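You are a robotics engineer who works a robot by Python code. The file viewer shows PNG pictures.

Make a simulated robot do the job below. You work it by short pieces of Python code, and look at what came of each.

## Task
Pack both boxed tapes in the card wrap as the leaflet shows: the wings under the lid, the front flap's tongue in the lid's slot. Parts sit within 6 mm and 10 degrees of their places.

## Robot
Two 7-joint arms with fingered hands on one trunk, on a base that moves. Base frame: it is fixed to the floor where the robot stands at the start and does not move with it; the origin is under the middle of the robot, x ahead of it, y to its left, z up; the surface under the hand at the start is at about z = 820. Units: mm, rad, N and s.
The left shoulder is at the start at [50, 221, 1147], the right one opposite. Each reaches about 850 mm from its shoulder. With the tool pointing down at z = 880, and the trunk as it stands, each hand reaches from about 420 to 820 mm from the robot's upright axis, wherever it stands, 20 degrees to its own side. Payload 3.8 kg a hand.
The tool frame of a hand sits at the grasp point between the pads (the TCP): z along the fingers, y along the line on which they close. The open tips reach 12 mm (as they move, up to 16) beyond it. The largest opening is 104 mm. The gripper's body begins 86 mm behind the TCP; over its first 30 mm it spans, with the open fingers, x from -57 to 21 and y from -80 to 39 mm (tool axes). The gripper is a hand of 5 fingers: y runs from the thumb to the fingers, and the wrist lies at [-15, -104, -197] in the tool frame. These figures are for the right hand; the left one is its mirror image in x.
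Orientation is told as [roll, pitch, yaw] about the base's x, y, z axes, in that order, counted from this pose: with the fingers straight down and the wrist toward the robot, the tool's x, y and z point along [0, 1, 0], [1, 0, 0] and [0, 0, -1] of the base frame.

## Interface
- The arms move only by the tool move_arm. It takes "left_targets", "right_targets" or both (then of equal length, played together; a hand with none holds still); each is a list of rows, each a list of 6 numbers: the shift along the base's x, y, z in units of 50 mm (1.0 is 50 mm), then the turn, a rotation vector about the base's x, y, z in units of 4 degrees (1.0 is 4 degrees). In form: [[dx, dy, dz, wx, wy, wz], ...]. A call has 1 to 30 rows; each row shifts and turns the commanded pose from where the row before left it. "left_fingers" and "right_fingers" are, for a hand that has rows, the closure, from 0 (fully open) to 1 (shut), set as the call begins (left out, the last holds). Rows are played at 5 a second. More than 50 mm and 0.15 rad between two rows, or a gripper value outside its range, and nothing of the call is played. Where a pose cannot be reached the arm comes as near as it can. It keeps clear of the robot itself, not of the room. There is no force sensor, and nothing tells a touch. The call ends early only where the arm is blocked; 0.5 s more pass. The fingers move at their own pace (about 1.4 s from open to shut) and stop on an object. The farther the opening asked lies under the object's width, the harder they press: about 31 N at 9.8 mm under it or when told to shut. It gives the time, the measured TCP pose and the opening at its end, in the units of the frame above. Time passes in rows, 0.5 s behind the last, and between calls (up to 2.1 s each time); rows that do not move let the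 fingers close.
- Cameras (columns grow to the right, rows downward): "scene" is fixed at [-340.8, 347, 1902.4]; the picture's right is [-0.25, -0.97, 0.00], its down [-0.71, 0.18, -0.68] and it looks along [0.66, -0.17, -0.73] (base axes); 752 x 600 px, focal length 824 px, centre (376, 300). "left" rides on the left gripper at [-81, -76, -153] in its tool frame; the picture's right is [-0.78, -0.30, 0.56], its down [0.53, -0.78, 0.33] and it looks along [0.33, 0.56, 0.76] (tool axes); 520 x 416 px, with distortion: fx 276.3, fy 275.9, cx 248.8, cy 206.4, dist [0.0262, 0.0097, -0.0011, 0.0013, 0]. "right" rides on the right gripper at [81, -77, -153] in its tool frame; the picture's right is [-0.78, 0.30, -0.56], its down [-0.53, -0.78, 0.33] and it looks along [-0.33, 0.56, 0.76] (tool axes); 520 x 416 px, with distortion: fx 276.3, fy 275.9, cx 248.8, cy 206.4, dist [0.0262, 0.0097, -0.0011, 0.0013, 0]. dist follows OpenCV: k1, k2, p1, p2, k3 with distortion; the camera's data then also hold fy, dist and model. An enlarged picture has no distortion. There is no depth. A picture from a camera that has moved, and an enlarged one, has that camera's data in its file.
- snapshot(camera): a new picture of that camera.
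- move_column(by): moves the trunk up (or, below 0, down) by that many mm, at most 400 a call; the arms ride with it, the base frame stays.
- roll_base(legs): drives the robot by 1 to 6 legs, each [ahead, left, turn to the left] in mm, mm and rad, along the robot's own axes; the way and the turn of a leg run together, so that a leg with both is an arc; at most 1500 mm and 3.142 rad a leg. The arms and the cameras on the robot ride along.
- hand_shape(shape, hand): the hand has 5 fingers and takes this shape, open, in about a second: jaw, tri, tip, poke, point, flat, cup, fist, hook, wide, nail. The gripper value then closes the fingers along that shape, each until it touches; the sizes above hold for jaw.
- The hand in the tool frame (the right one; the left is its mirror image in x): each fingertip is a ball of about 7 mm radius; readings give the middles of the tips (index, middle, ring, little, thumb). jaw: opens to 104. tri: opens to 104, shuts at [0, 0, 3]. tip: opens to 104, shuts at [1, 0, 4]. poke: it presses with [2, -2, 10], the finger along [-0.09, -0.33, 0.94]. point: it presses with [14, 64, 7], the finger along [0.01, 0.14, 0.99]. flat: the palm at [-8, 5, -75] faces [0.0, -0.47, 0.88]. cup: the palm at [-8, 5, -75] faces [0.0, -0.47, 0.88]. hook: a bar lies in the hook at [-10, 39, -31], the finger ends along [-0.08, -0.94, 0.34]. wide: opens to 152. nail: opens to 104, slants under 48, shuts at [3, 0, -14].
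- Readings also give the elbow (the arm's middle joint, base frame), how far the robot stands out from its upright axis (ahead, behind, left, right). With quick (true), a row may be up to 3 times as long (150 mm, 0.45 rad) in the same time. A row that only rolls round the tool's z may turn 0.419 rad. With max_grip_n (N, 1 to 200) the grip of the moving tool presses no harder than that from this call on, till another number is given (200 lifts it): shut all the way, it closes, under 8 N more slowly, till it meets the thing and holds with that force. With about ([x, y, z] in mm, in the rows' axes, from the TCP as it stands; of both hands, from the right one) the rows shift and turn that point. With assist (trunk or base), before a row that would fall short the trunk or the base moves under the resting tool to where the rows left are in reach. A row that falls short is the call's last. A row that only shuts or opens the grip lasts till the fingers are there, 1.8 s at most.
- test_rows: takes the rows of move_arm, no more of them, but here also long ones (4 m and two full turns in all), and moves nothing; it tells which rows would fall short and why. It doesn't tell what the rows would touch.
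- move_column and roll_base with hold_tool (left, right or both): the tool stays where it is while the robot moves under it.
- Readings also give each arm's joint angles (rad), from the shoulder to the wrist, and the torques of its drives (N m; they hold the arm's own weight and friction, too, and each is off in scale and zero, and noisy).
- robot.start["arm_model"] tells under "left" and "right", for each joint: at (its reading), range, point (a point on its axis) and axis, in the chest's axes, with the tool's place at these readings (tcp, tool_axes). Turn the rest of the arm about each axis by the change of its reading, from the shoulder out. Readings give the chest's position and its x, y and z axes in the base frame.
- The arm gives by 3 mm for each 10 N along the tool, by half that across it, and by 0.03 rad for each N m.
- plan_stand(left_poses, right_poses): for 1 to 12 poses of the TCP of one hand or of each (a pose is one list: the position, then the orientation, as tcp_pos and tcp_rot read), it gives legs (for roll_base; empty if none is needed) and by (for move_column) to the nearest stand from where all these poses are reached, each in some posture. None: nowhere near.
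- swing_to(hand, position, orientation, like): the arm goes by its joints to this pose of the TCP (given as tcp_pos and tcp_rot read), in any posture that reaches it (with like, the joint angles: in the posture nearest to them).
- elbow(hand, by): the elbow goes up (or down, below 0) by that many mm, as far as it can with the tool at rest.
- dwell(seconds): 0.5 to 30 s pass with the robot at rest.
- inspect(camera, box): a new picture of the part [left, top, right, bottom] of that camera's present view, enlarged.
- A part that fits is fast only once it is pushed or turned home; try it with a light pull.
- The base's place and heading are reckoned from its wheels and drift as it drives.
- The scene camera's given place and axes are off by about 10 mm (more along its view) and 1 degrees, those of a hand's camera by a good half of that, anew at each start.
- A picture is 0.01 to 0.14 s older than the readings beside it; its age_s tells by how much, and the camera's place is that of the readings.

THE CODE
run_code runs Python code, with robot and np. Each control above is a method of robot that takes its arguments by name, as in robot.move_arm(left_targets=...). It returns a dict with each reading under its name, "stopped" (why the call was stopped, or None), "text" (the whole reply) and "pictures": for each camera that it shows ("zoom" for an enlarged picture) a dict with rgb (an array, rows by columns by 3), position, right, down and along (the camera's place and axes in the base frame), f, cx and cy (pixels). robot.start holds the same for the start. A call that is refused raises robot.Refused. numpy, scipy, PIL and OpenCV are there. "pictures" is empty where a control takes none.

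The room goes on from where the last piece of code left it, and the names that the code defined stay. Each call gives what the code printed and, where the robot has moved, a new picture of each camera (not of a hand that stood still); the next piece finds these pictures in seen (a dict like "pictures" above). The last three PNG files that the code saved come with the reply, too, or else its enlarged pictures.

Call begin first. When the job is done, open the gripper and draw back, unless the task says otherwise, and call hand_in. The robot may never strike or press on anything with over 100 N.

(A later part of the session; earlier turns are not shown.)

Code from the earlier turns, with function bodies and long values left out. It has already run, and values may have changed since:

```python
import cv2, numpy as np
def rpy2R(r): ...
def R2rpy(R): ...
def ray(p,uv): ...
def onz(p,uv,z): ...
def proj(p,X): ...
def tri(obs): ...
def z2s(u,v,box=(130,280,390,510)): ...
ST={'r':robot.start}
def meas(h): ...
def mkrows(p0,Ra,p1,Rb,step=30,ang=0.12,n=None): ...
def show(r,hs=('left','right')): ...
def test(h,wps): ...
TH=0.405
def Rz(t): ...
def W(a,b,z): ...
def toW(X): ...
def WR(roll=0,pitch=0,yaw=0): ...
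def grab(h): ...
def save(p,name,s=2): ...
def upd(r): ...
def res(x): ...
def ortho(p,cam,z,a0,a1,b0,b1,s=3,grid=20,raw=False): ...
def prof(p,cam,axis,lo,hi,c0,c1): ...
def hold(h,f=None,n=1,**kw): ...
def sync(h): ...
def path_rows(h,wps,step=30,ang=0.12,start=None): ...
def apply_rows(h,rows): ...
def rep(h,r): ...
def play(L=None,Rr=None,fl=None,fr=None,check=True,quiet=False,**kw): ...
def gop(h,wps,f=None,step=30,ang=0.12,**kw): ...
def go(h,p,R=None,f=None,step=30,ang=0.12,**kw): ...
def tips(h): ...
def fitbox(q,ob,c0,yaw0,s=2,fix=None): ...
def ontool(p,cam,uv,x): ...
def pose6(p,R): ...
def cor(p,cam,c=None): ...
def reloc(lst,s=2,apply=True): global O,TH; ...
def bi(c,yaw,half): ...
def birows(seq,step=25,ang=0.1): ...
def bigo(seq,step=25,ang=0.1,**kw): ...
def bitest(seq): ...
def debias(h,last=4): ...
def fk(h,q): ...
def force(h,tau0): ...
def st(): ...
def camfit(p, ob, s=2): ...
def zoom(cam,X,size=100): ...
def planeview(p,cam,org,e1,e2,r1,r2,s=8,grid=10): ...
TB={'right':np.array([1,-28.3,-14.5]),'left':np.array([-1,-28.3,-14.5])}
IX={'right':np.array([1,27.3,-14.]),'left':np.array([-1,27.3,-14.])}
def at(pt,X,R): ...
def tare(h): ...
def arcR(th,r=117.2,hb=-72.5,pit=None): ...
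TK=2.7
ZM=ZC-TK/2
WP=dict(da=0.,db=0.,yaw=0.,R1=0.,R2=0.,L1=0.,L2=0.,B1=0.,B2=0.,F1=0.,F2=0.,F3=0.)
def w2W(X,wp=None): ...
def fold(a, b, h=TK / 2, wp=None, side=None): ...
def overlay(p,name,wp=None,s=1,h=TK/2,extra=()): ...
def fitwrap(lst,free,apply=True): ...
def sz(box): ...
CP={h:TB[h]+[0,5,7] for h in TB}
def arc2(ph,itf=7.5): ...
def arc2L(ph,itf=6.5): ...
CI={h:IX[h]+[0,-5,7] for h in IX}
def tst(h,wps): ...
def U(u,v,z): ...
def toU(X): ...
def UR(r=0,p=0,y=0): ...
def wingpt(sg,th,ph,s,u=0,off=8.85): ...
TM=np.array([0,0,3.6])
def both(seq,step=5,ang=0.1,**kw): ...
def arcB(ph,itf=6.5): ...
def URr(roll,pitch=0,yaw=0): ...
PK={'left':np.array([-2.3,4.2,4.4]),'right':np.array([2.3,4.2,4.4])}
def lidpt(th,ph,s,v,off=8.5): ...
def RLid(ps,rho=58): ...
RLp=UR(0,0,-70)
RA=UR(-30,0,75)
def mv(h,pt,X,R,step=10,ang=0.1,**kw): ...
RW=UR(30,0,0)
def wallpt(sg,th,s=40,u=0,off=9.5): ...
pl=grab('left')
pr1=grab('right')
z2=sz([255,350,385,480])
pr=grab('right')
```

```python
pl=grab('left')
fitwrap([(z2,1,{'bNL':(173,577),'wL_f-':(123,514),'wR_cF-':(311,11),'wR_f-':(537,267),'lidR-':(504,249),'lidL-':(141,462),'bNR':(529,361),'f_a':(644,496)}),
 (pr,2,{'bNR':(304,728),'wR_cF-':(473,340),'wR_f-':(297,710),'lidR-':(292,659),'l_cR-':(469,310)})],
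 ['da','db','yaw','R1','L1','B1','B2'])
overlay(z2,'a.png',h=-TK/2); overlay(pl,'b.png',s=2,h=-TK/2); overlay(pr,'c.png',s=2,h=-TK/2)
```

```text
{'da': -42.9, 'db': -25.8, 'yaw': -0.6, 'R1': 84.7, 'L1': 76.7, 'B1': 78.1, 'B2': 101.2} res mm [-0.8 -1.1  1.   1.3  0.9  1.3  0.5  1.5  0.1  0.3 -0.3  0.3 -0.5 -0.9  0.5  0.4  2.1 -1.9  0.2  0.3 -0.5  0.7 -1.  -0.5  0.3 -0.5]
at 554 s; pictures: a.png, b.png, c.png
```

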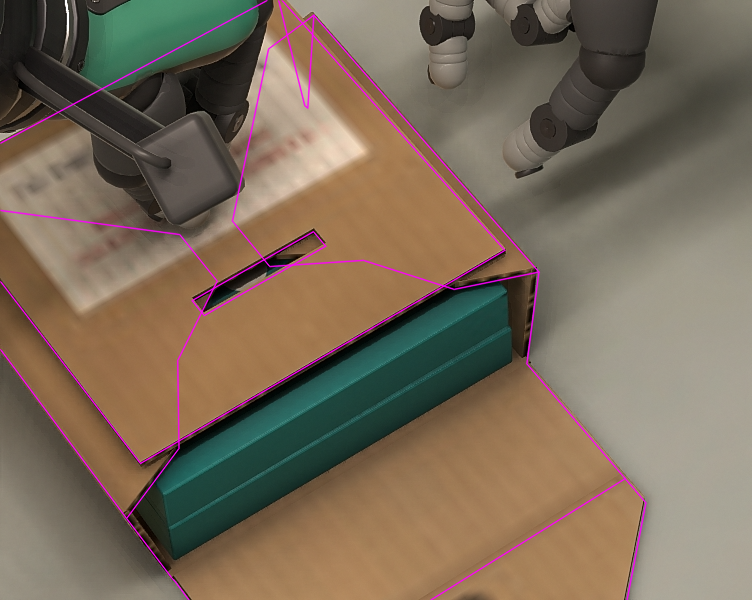

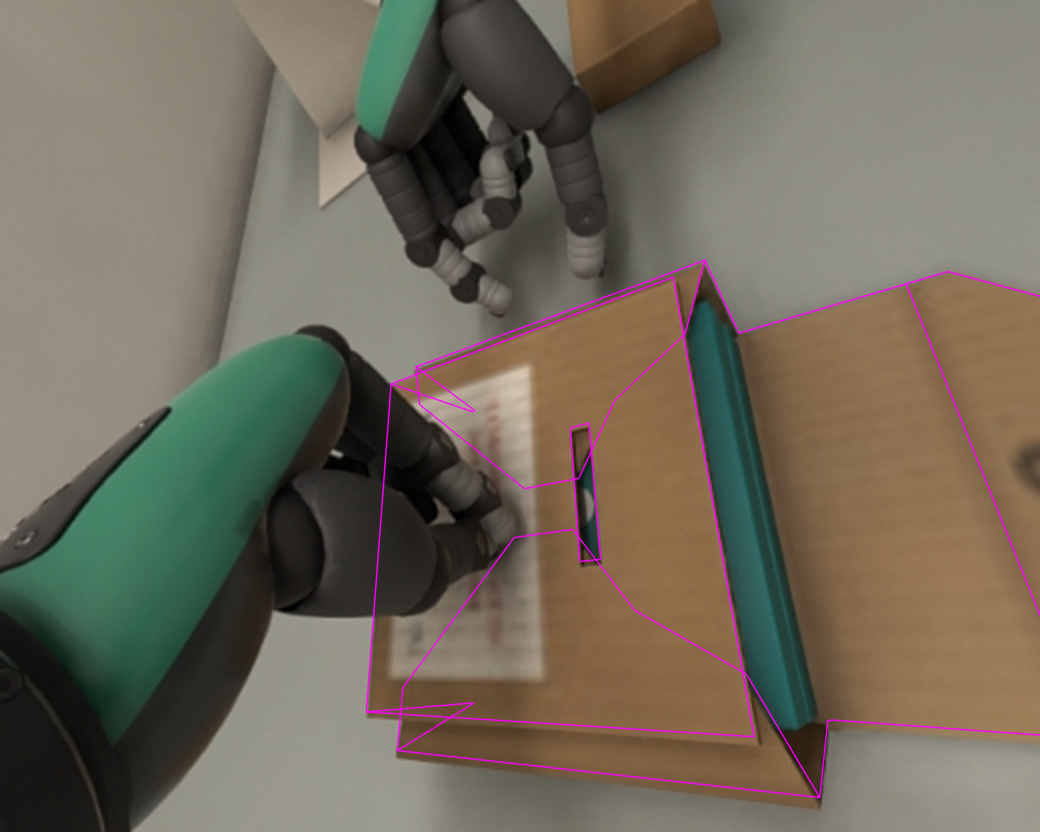

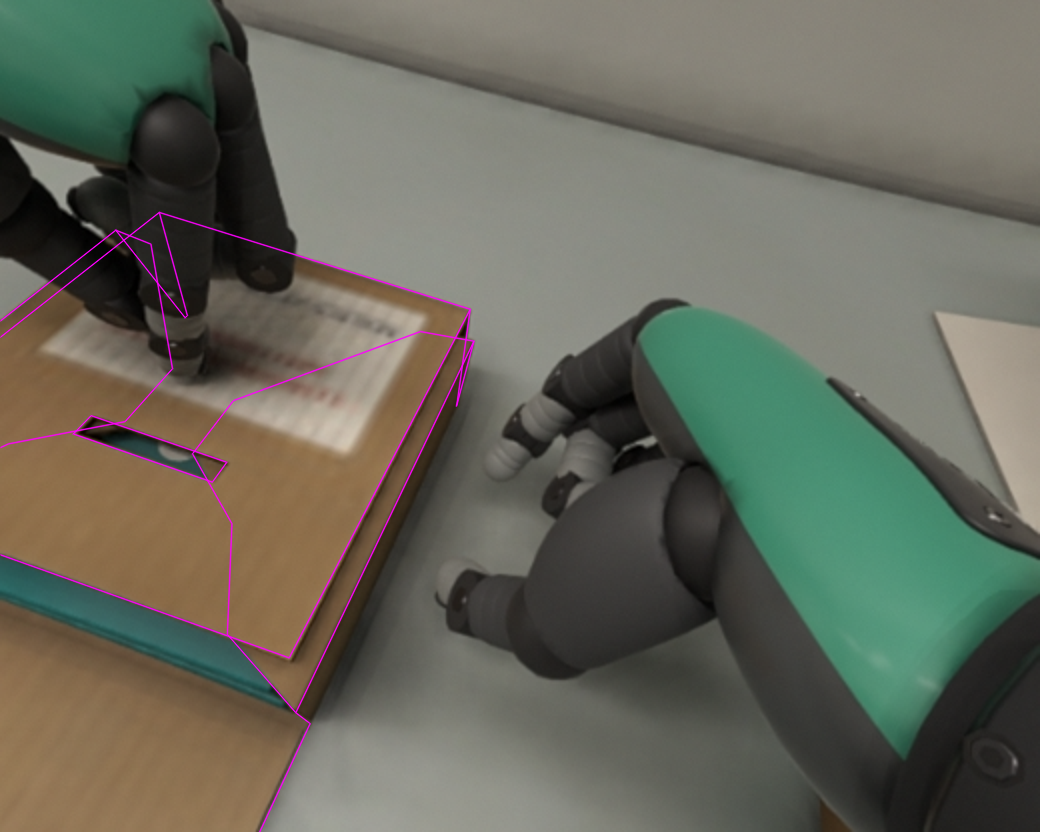

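```python
import types
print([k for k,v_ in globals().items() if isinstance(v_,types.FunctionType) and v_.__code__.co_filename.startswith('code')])
print(TB,IX,CP,CI,PK)
for R in [UR(0,-6,0),UR(20,-6,0),UR(0,-6,20)]:
    tst('right',[at(TB['right'],U(-100,-110,930),UR(20,0,0)),at(TB['right'],U(-195,0,900),R),at(TB['right'],U(-195,0,826),R),at(TB['right'],U(-160,0,880),R)])
```

```text
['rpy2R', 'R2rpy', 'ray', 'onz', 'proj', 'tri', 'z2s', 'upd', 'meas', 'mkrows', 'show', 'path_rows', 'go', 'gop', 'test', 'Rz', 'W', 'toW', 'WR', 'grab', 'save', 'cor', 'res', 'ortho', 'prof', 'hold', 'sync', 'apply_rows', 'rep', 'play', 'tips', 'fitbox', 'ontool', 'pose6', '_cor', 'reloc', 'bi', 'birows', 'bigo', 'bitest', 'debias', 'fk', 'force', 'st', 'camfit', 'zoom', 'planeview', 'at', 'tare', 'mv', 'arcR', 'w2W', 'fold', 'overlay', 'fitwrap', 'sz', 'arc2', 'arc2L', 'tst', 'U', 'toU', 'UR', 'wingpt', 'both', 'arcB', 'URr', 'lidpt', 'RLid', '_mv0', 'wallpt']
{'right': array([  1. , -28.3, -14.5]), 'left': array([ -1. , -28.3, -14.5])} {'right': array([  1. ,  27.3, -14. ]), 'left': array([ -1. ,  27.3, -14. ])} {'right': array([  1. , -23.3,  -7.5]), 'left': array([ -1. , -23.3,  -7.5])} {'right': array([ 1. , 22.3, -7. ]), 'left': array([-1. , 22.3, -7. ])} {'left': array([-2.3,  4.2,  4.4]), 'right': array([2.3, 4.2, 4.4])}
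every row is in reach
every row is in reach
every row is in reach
at 556 s; pictures: scene
```

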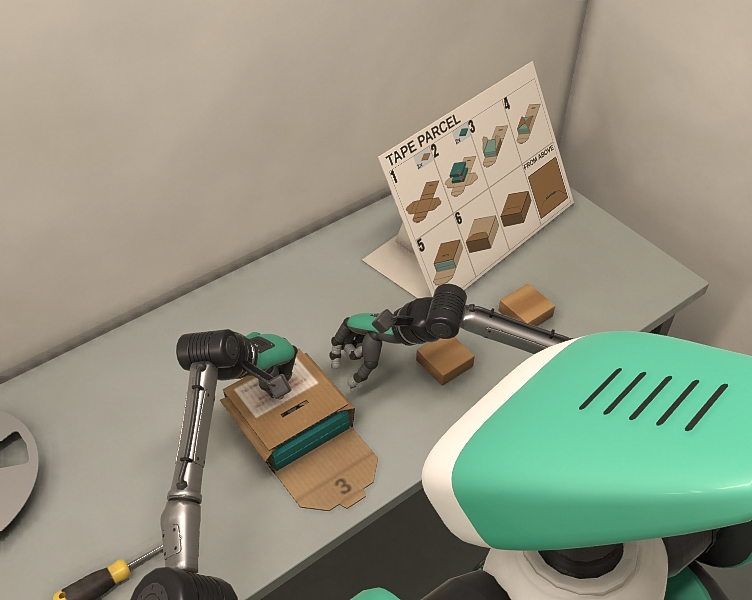

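```python
mv('left',TM,U(15,8,878),RLp,step=2)
mv('right',TM,U(-20,-115,925),RW,step=15)
mv('right',TM,U(-150,-60,915),UR(10,-3,0),step=20)
upd(robot.hand_shape(shape='nail',hand='right')); hold('right',0.6,3)
RS=UR(0,-6,0); VT=-4
mv('right',CP['right'],U(-190,VT,870),RS,step=15)
mv('right',CP['right'],U(-188,VT,836),RS,step=8); tare('right')
print(ST['r']['right_fingertips'])
pr=grab('right'); overlay(pr,'c.png',s=2)
z2=zoom('right',U(-170,0,822),200); save(z2,'a.png',1)
```

```text
l [ 15.   8. 878.] e [-0.  -0.4  1.7] F [ 1.2 -2.1 -9.4] ix [ 12.    7.7 880.7] th [ 21.5  13.1 881.4] w 0.0
r [ -20. -115.  925.] e [ 0.5 -0.2  0.3] F [ 3.7  0.5 -1.2] ix [   2.  -114.3  925. ] th [ -41.7 -116.1  926. ] w 34.0
r [-150.  -60.  915.] e [-0.3 -1.4 -1.8] F [ 4.2  5.5 -6.2] ix [-128.8  -61.   913.8] th [-172.5  -61.7  912.9] w 34.0
r [-190.   -4.  870.] e [-1.7  1.2 -2.5] F [-0.4  8.2 -3.4] ix [-141.6   -2.1  879.3] th [-197.7   -2.6  873.3] w 42.0
r [-188.   -4.  836.] e [ 0.2  0.9 -0.9] F [-1.6  7.1 -3.1] ix [-137.7   -2.3  846.9] th [-193.7   -2.8  840.9] w 42.0
[[1.9, 27.8, -14.0], [-8.9, -3.7, -47.2], [-24.4, -6.4, -55.5], [-37.6, -7.1, -61.6], [1.2, -28.6, -13.8]]
at 571 s; pictures: scene, right, c.png, a.png
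```

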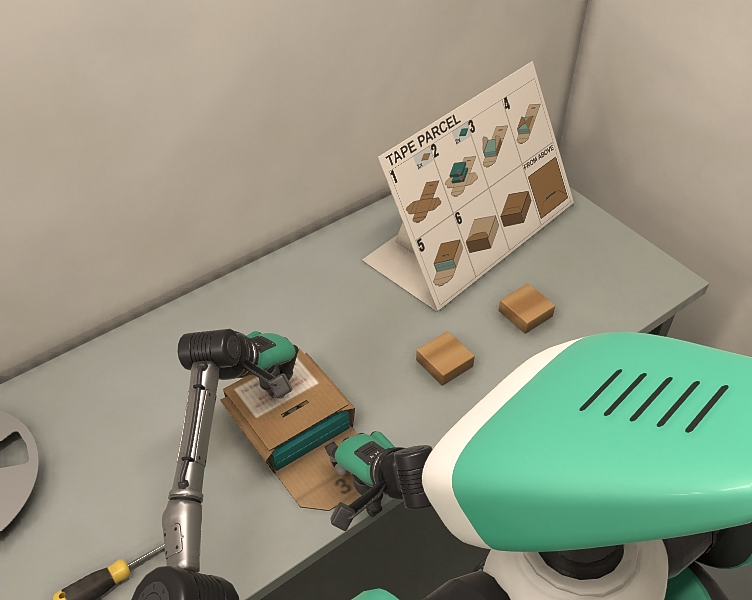

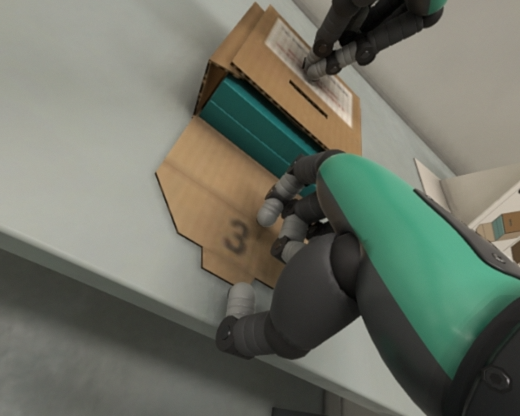

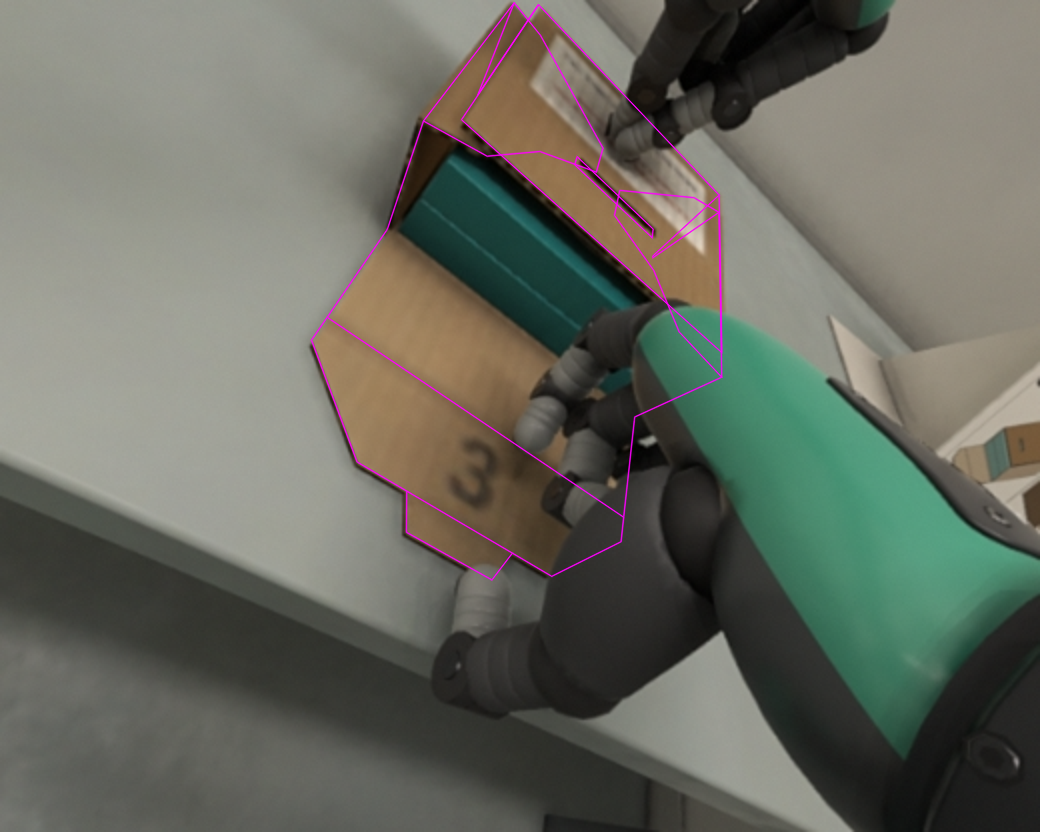

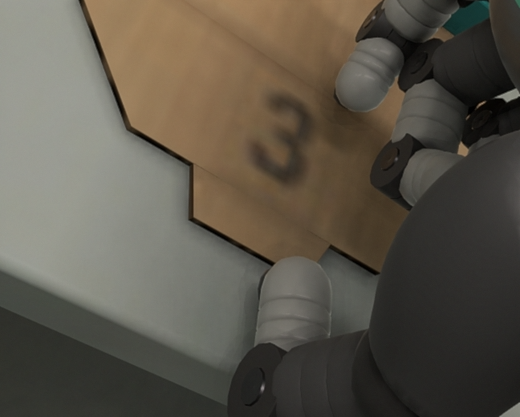

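```python
mv('right',CP['right'],U(-187,VT,826),RS,step=4)
mv('right',CP['right'],U(-187,VT,819),RS,step=3)
mv('right',CP['right'],U(-180,VT,819),RS,step=2)
mv('right',CP['right'],U(-173.5,VT,819),RS,step=2)
def arcF(ph,itf=6.5):
    t=np.radians(ph); r=109.3-itf
    return U(-70.75-r*np.cos(t),VT,821+r*np.sin(t)),UR(0,-6+0.15*ph,0)
for ph in (3,7,12):
    X,R=arcF(ph); mv('right',CP['right'],X,R,step=3)
WP['F1']=12
pr=grab('right'); overlay(pr,'c.png',s=2)
z2=zoom('scene',U(-110,0,840),150); save(z2,'a.png',1)
```

```text
r [-187.   -4.  826.] e [ 0.8 -0.2  0.8] F [-0.1 -1.1 -0.5] ix [-136.1   -3.4  838.6] th [-192.2   -3.9  832.5] w 42.0
r [-187.   -4.  819.] e [-1.6 -1.2  2. ] F [ 0.4  0.1 -3.9] ix [-138.4   -4.5  832.8] th [-194.5   -5.   826.8] w 42.0
r [-180.   -4.  819.] e [-0.7 -0.7  1.6] F [ 2.9 -0.2 -4.7] ix [-130.5   -3.9  832.3] th [-188.2   -3.8  827.8] w 42.7
r [-173.5   -4.   819. ] e [-3.  -0.2  2. ] F [10.6  0.8 -7. ] ix [-126.3   -3.5  832.7] th [-185.    -2.9  828.3] w 42.7
r [-173.4   -4.   826.4] e [-1.6  0.3  0.2] F [ 7.2 -0.1  0.4] ix [-124.7   -2.8  838. ] th [-180.9   -3.4  833.5] w 42.5
r [-172.8   -4.   833.5] e [-1.3 -0.6 -1.5] F [ 4.  -1.4  1. ] ix [-123.8   -3.8  842.9] th [-178.4   -2.1  839.9] w 42.5
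r [-171.3   -4.   842.4] e [-0.1  0.3 -0.4] F [ 1.6 -0.   0.2] ix [-120.9   -2.7  852.2] th [-177.9   -4.4  849.1] w 42.5
at 582 s; pictures: scene, right, c.png, a.png
```

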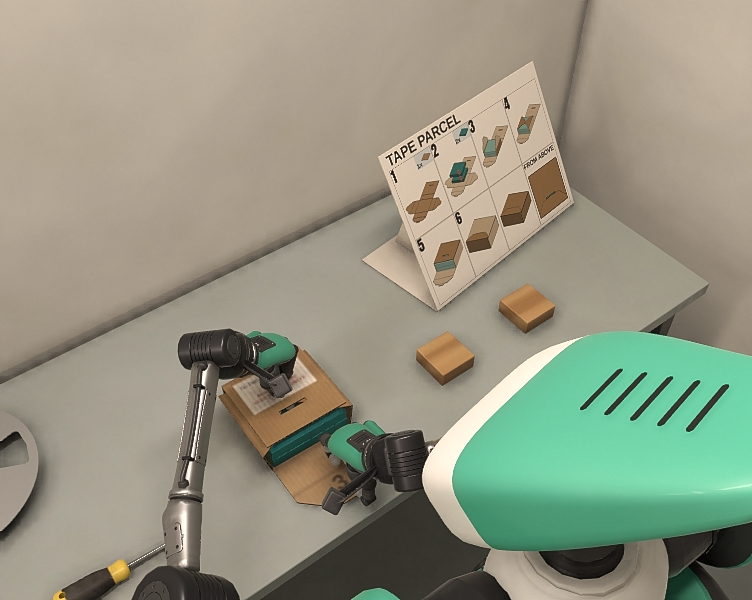

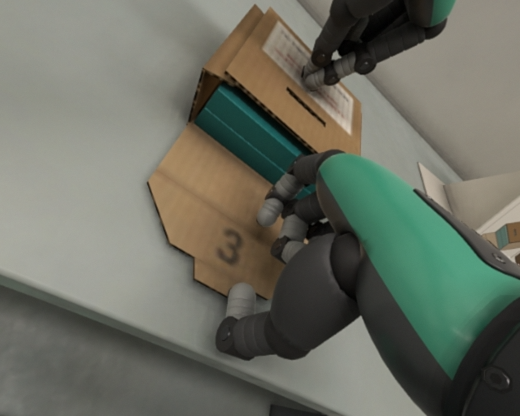

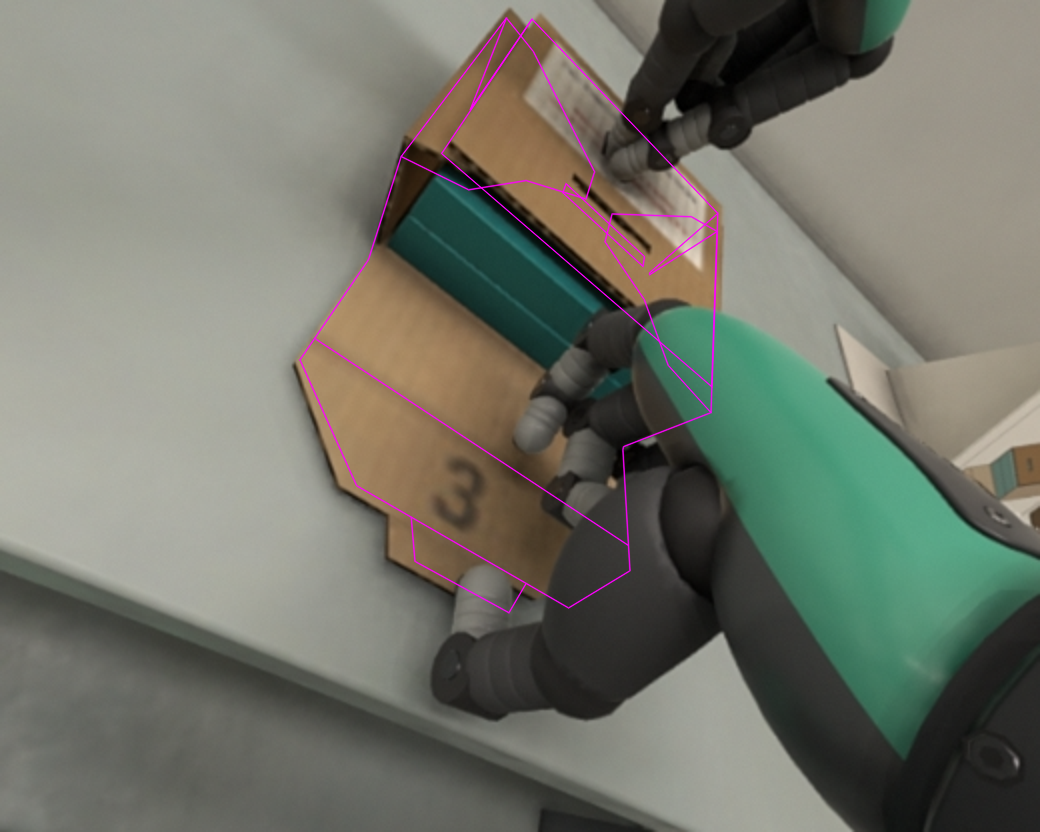

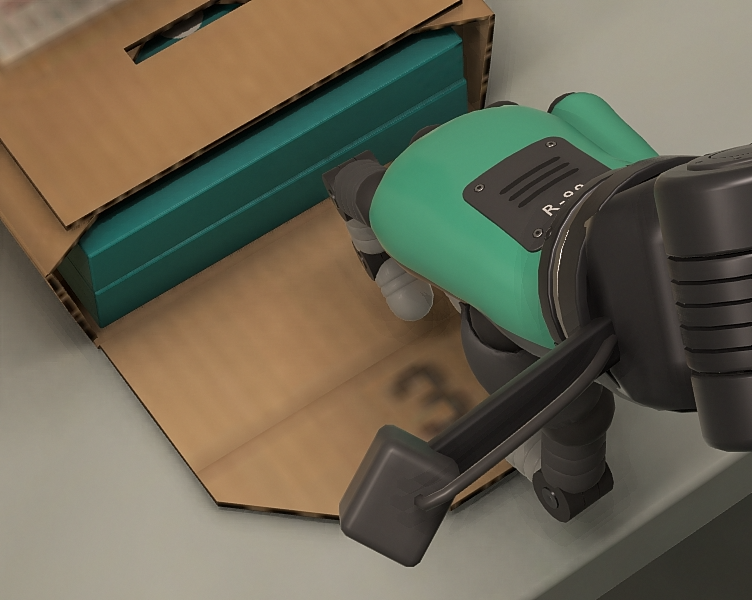

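```python
fitwrap([(z2,1,{'bNL':(100,344),'wL_f-':(43,277),'wR_f-':(494,13),'lidL-':(63,225),'f_d':(218,502),'f_c':(338,515)}),
 (pr,2,{'bNL':(379,244),'wL_f-':(404,136),'wL_cF-':(510,8),'lidL-':(452,143),'l_cL-':(541,14),'f_d':(296,363),'f_c':(340,486),'t_d':(389,513),'t_c':(388,556),'l_cR-':(720,208)})],
 ['da','db','yaw','L1','B1','B2','F1','F2'])
overlay(pr,'c.png',s=2)
print([toU(t).round(1) for t in tips('right')[[0,4]]], toU(fold(-176.8,-3)).round(1))
```

```text
{'da': -33.9, 'db': -27.4, 'yaw': -1.4, 'L1': 75.9, 'B1': 79.6, 'B2': 100.8, 'F1': -2.0, 'F2': 6.3} res mm [-2.2 -2.  -0.3  0.2 -0.2  1.  -0.1  0.  -1.3  0.3  5.4  1.2  0.1  0.  -0.1  0.7 -0.8  1.6 -0.4 -0.3 -0.7  1.   0.1 -0.1 -0.1 -1.3  0.  -0.6  0.1 -1.2  0.
 -0.4]
[array([-129.9,   -3. ,  852.2]), array([-186.9,   -5.4,  849.1])] [-179.7   -0.1  824.6]
at 582 s; pictures: c.png
```

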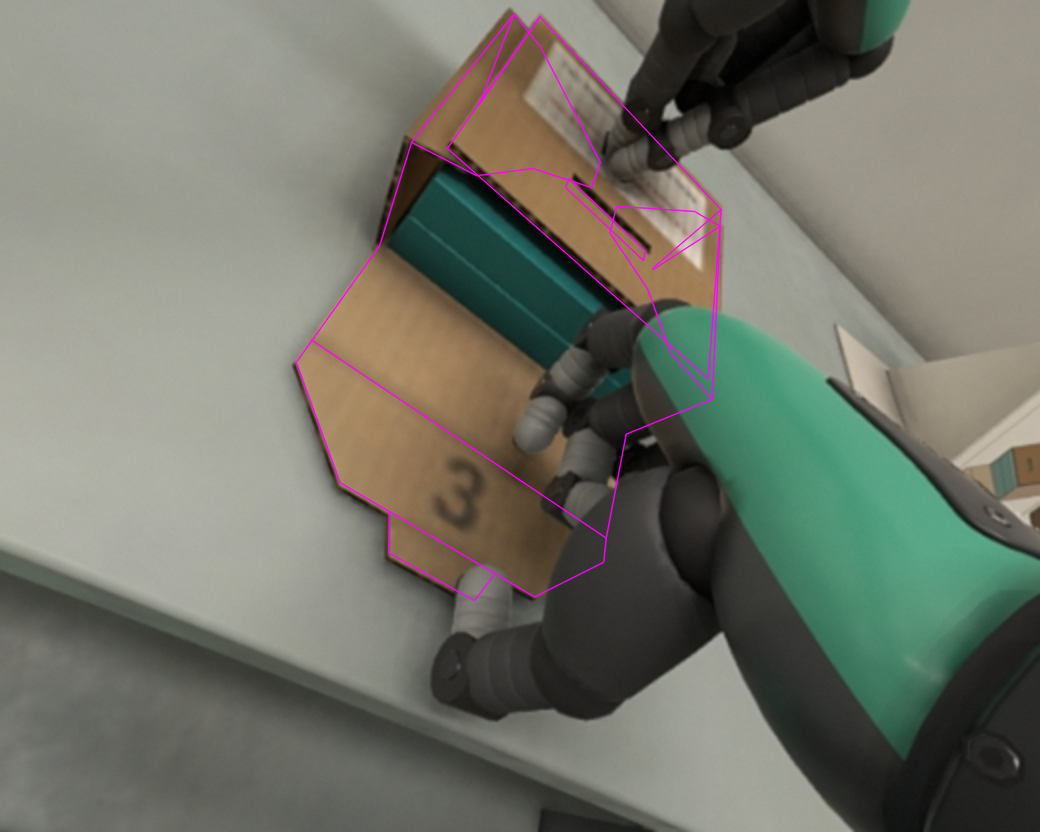

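```python
WP.update(F1=0,F2=0)
mv('right',CP['right'],U(-192,VT,860),RS,step=10)
for th,ph in [(76,92),(70,84),(64,78)]:
    mv('left',TM,lidpt(th,ph,62,10),RLp,step=5)
mv('left',TM,lidpt(62,77,55,10,off=35),RLp,step=8)
hold('left',0.45,3,max_grip_n=25); print(ST['r']['left_fingertips'])
z2=sz([205,310,405,470]); save(z2,'a.png',1)
pl=grab('left'); save(pl,'b.png')
pr=grab('right'); save(pr,'c.png')
```

```text
r [-192.   -4.  860.] e [-0.7  0.6  0.5] F [ 1.9  0.6 -0.3] ix [-142.6   -1.8  872.3] th [-199.5   -4.2  867.4] w 42.1
l [ 24.3  10.  892.2] e [-0.4 -0.4 -2.2] F [ 0.5  0.7 -1.4] ix [ 20.7   9.6 890.2] th [ 28.8  15.1 892.1] w 0.0
l [ 36.3  10.  904.3] e [ 1.  -0.5 -1.3] F [ 0.1  0.5 -0.2] ix [ 34.1   9.6 903.2] th [ 42.3  15.1 905.1] w 0.0
l [ 49.7  10.  912.2] e [ 0.4  0.5 -0.8] F [1.1 0.2 0.5] ix [ 46.9  10.6 911.6] th [ 55.   16.1 913.5] w 0.0
l [ 76.3  10.  929. ] e [ 0.7  0.5 -1.2] F [0.5 0.1 0.8] ix [ 73.8  10.6 928. ] th [ 82.   16.1 929.9] w 0.0
[[0.4, 35.1, 3.4], [8.9, -3.6, -47.4], [25.0, -7.0, -55.5], [36.2, -7.7, -61.7], [0.9, -37.1, 2.2]]
at 592 s; pictures: scene, right, left, a.png, b.png, c.png
```

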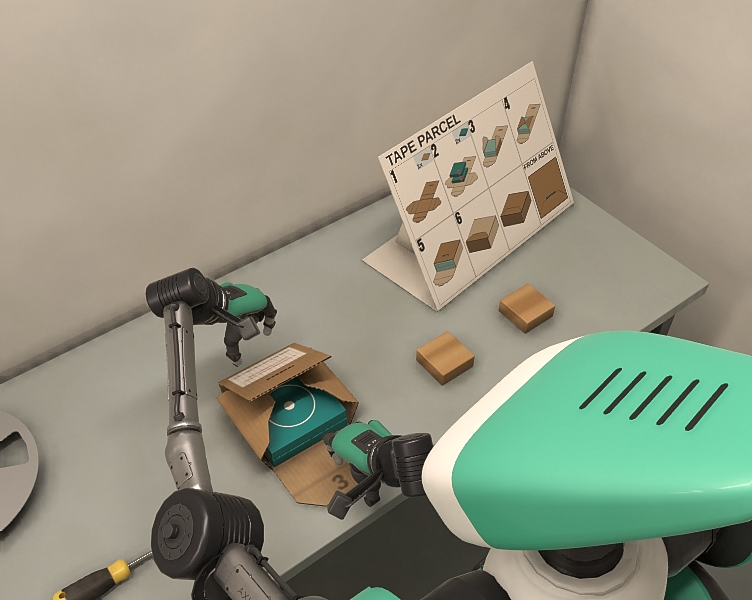

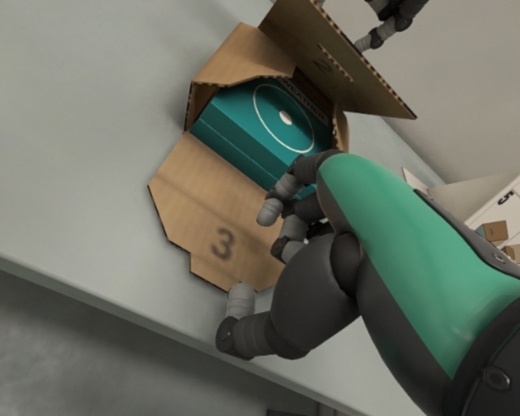

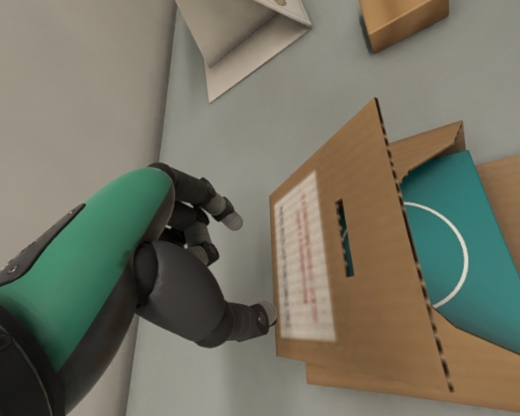

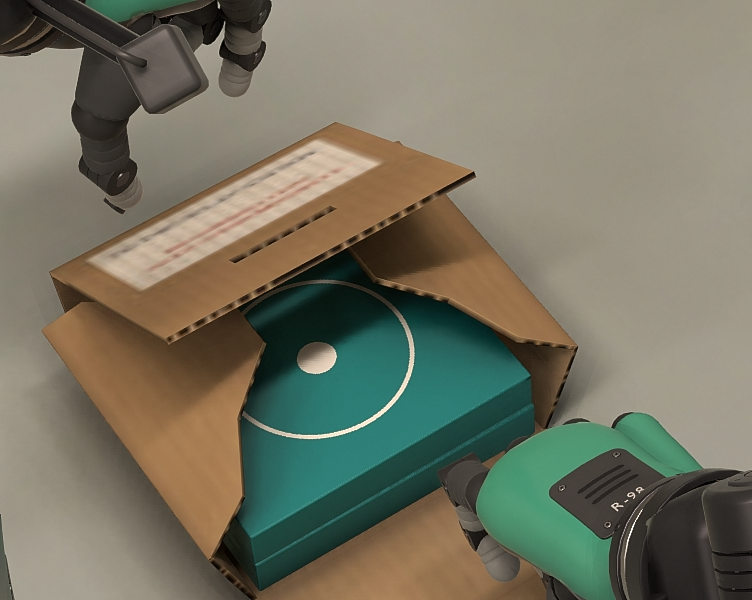

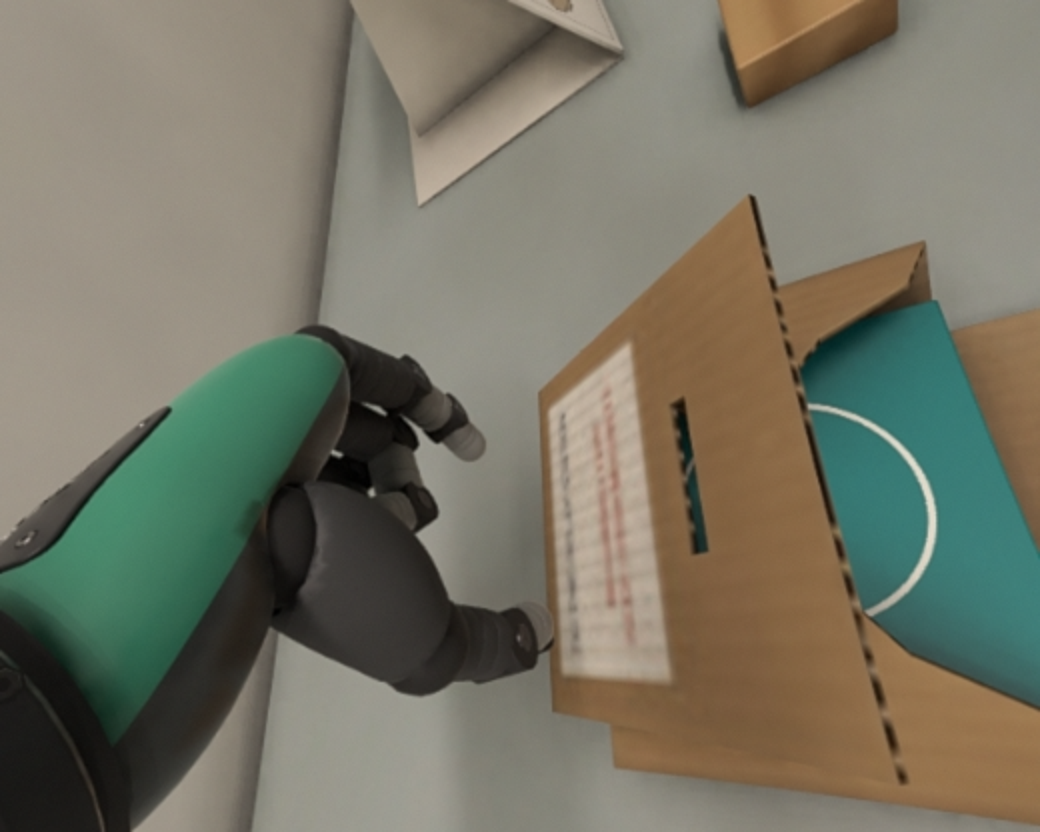

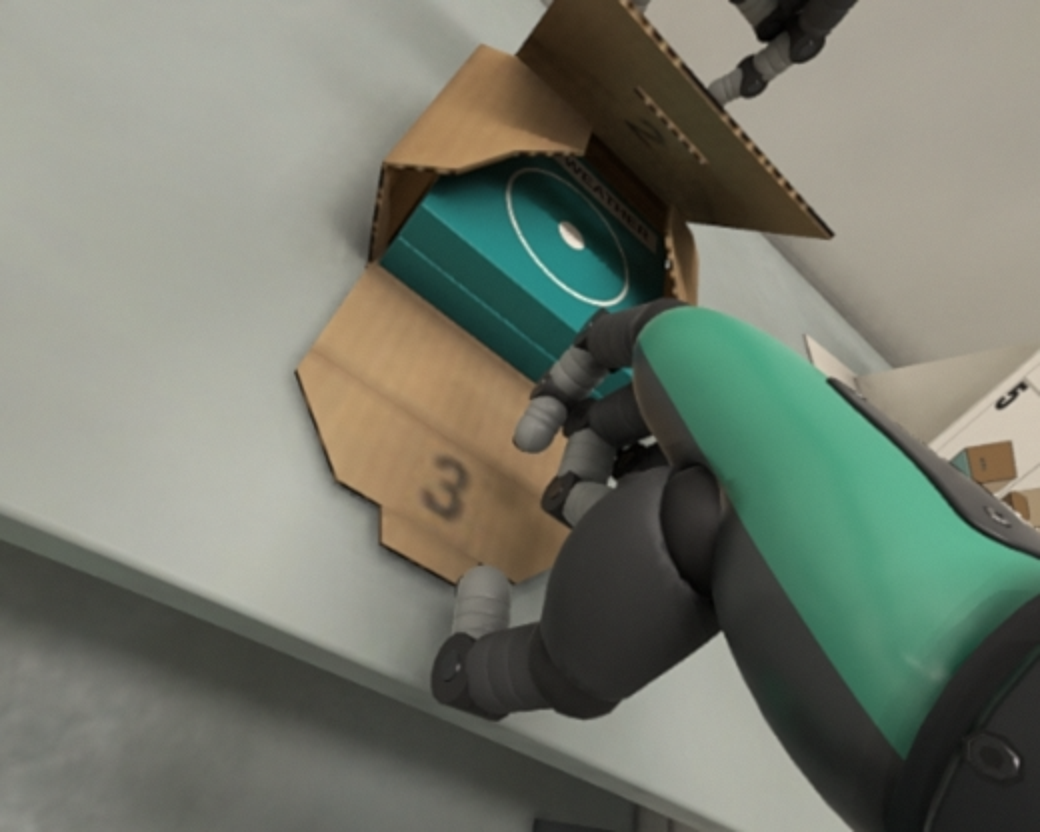

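```python
WP.update(B1=62,B2=80,R1=71,R2=81,L1=72,L2=82)
fitwrap([(z2,1,{'wL_f-':(209,559),'wR_f-':(577,346),'lidL-':(167,339),'lidR-':(473,170),'l_cL-':(50,272),'l_cR-':(335,122),'wL_cF-':(42,331),'wL_c-':(266,343),'wR_c-':(377,277)}),
 (pr,2,{'bNL':(370,263),'wL_f-':(384,163),'wL_cF-':(483,44),'f_d':(297,371),'f_c':(338,480),'t_d':(381,507),'t_c':(381,542),'lidR':(829,238)}),
 (pl,2,{'lidR-':(749,196),'lidL-':(902,784),'l_cL-':(553,711),'l_cR-':(540,393),'wR_f-':(924,240),'bNR':(952,331),'wL_cF-':(616,767)})],
 ['da','db','yaw','L1','L2','R1','R2','B1','B2'])
overlay(pr,'c.png',s=2); overlay(z2,'a.png',h=-TK/2)
TT=np.array([0.9,-37.1,2.2]); TI=np.array([0.4,35.1,3.4])
RC=UR(0,20,-30); print((RC@(TI-TT))@Rz(TH+np.radians(WP['yaw'])))
tst('left',[at(TT,lidpt(62,80,50,25,off=30),RC),at(TT,lidpt(90,90,50,25),RC)])
```

```text
{'da': -36.4, 'db': -26.3, 'yaw': -1.1, 'L1': 72.4, 'L2': 80.4, 'R1': 70.3, 'R2': 79.3, 'B1': 65.8, 'B2': 79.6} res mm [ 1.2  2.1  0.6  2.6 -0.6  1.1  0.3  2.  -0.6  1.7 -0.4  2.1  0.5  0.7 -0.1  0.2 -0.1 -0.  -1.5  0.1 -1.4  0.8 -1.9  0.7 -1.9  0.3 -2.8  1.  -1.9  0.7 -2.4
  1.7  0.7  0.4 -0.4 -1.8 -1.3 -1.  -0.8 -0.7 -0.7 -0.6  0.6 -0.5 -8.8 -0.3 -1.6 -2.4]
[ 58.15 -34.15 -25.82]
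left hand would fall short: row 1 (row 1: the arm is stretched; short by 6.0 mm and 0.105 rad; another posture of the arm reaches the last pose; with assist the robot looks for a place from which the rows are in reach)
at 592 s; pictures: scene, c.png, a.png
```

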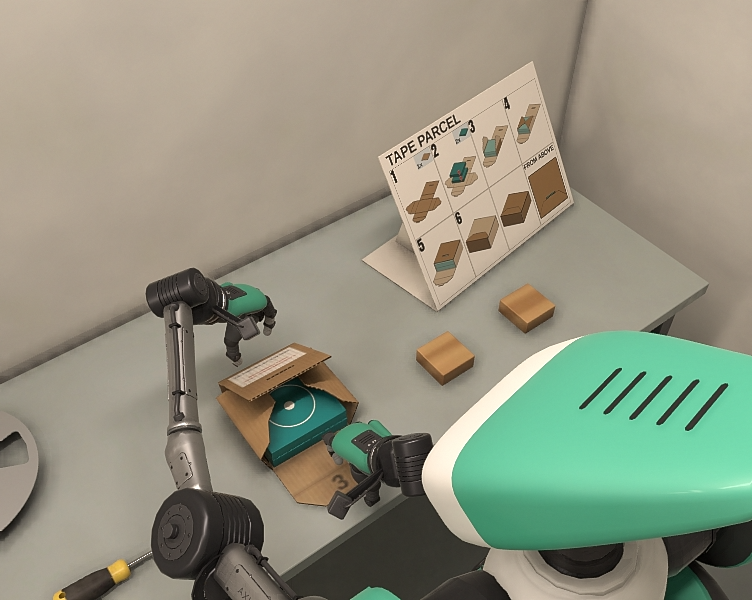

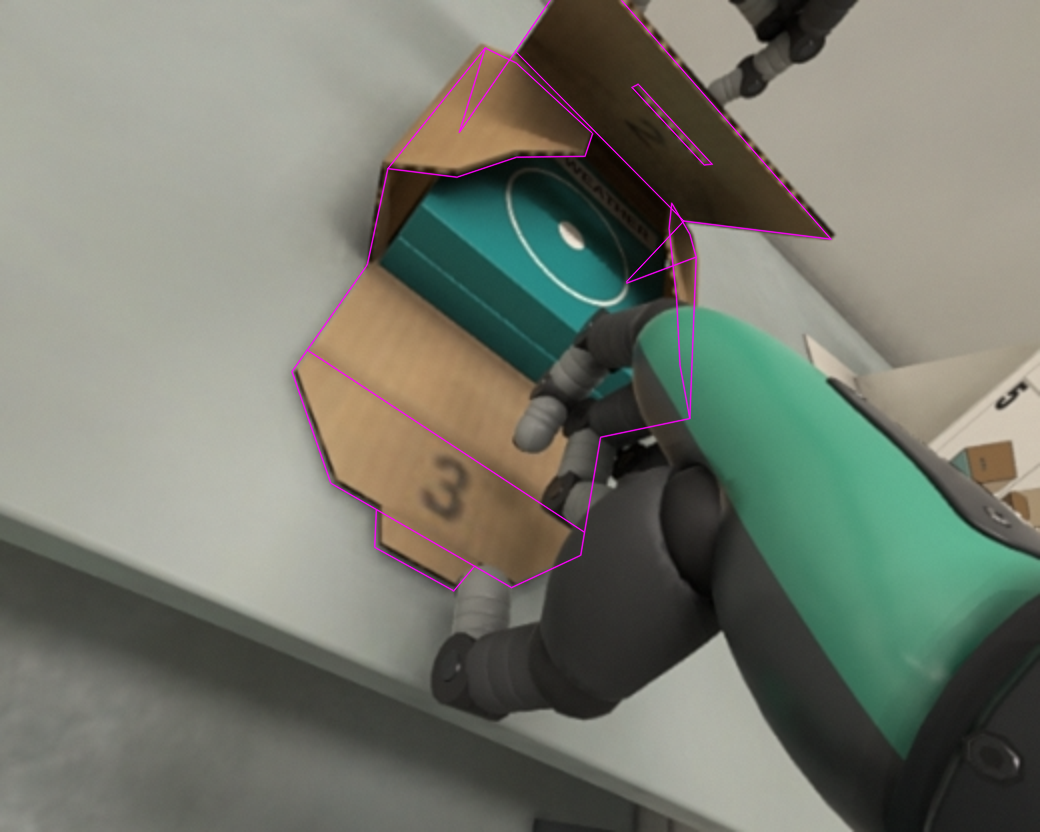

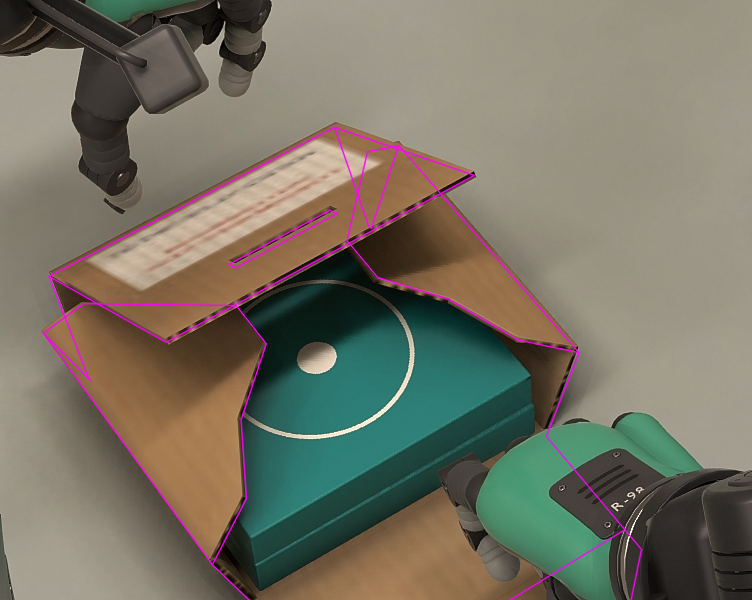

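```python
fitwrap([(z2,1,{'wL_f-':(209,559),'wR_f-':(577,346),'lidL-':(167,339),'lidR-':(473,170),'l_cL-':(50,272),'l_cR-':(335,122),'wL_cF-':(42,331),'wL_c-':(266,343),'wR_c-':(377,277)}),
 (pr,2,{'bNL':(370,263),'wL_f-':(384,163),'wL_cF-':(483,44),'f_d':(297,371),'f_c':(338,480),'t_d':(381,507),'t_c':(381,542),'lidR':(829,238)}),
 (pl,2,{'lidR-':(749,196),'lidL-':(902,784),'l_cL-':(553,711),'l_cR-':(540,393),'wR_f-':(924,240),'wL_cF-':(616,767)})],
 ['da','db','yaw','L1','L2','R1','R2','B1','B2'])
for a in [(-15,18,-10),(-25,18,-10),(-20,18,0),(-20,15,-20),(-30,18,-15)]:
    RC=UR(*a); print(a,((RC@(TI-TT))@Rz(TH+np.radians(WP['yaw']))).round(1))
    rows=path_rows('left',[at(TT,lidpt(66,80,55,20,off=20),RC),at(TT,lidpt(66,80,55,20),RC),at(TT,lidpt(90,90,50,20),RC)],step=25,ang=0.12)
    print(robot.test_rows(left_targets=rows[:30])['text'].split('\n')[0][:200])
```

```text
{'da': -35.2, 'db': -26.5, 'yaw': -0.8, 'L1': 72.1, 'L2': 81.9, 'R1': 70.4, 'R2': 79.8, 'B1': 67.1, 'B2': 78.5} res mm [ 1.   1.4  0.   1.3 -0.1  1.2  0.4  1.6 -0.8  1.6 -0.9  1.6 -0.2  0.3  0.  -0.1 -0.9 -0.5 -0.7 -0.1 -0.9  0.6 -2.   0.1 -0.7  0.2 -1.5  0.6 -0.6  0.2 -1.1
  1.1  1.   0.4 -0.8 -2.  -0.7 -1.4 -0.9 -0.3 -1.4 -0.5 -2.2 -0.1 -2.5 -2.1]
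(-15, 18, -10) [ 67.2 -12.7 -23.3]
every row is in reach
(-25, 18, -10) [ 67.2 -12.8 -23.1]
every row is in reach
(-20, 18, 0) [ 68.4  -0.9 -23.2]
every row is in reach
(-20, 15, -20) [ 65.  -24.6 -19.6]
every row is in reach
(-30, 18, -15) [ 65.8 -18.7 -23.1]
every row is in reach
at 592 s; pictures: scene
```

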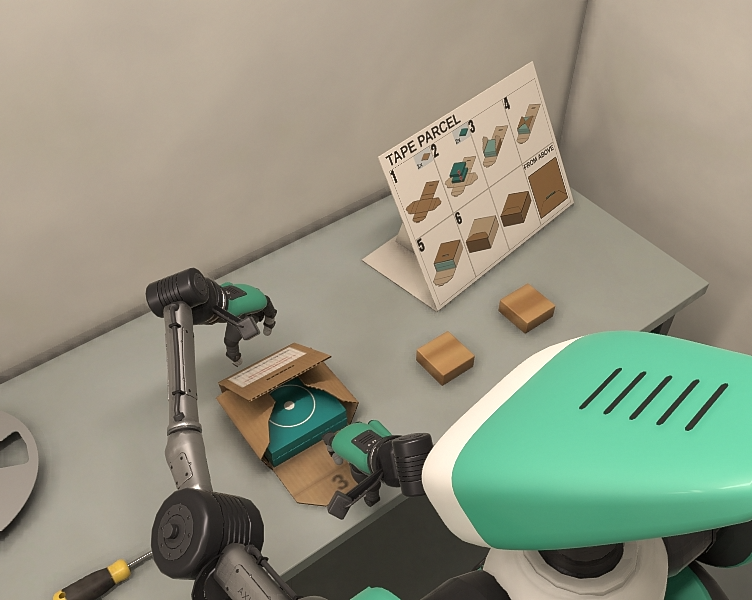

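```python
RC=UR(-25,17,-10)
mv('left',TT,lidpt(67,78,55,13,off=28),RC,step=12,ang=0.1)
tare('left')
for th,ph in [(67,78),(73,82),(79,87),(83,92),(85,95)]:
    mv('left',TT,lidpt(th,ph,55,13),RC,step=4)
WP.update(B1=85,B2=95,R1=75,R2=102,L1=76,L2=102)
z2=sz([205,310,405,470]); overlay(z2,'a.png',h=-TK/2)
pl=grab('left'); overlay(pl,'b.png',s=2,h=-TK/2)
pr=grab('right'); overlay(pr,'c.png',s=2)
```

```text
l [ 61.8  13.  922.9] e [ 1.8 -0.1 -1.1] F [-0.7  1.1  0.7] ix [131.2  -0.1 899.9] th [ 63.6  13.1 921.9] w 57.3
l [ 50.7  13.  907. ] e [ 0.6 -0.2 -2.3] F [ 1.5 -1.  -0.5] ix [118.8  -0.3 882.7] th [ 51.3  13.1 904.7] w 57.4
l [ 39.5  13.  901.3] e [ 1.7  0.1 -0.3] F [-0.5 -0.6 -1.2] ix [108.8  -0.  879.1] th [ 43.5  12.2 901. ] w 55.7
l [ 29.2  13.  893.2] e [ 0.1  0.1 -1.4] F [-0.6 -0.1 -2.4] ix [ 96.8  -0.  869.8] th [ 29.6  12.5 891.6] w 57.6
l [ 23.   13.  885.4] e [ 0.1 -0.4 -0.7] F [ 0.2 -0.6 -3. ] ix [ 90.6  -0.5 862.8] th [ 23.3  12.  884.6] w 57.6
l [ 20.2  13.  880.9] e [ 1.5 -0.6  1.2] F [-1.6 -0.6 -5.3] ix [ 89.2  -0.7 860.1] th [ 22.   11.8 881.9] w 57.6
at 600 s; pictures: scene, left, a.png, b.png, c.png
```

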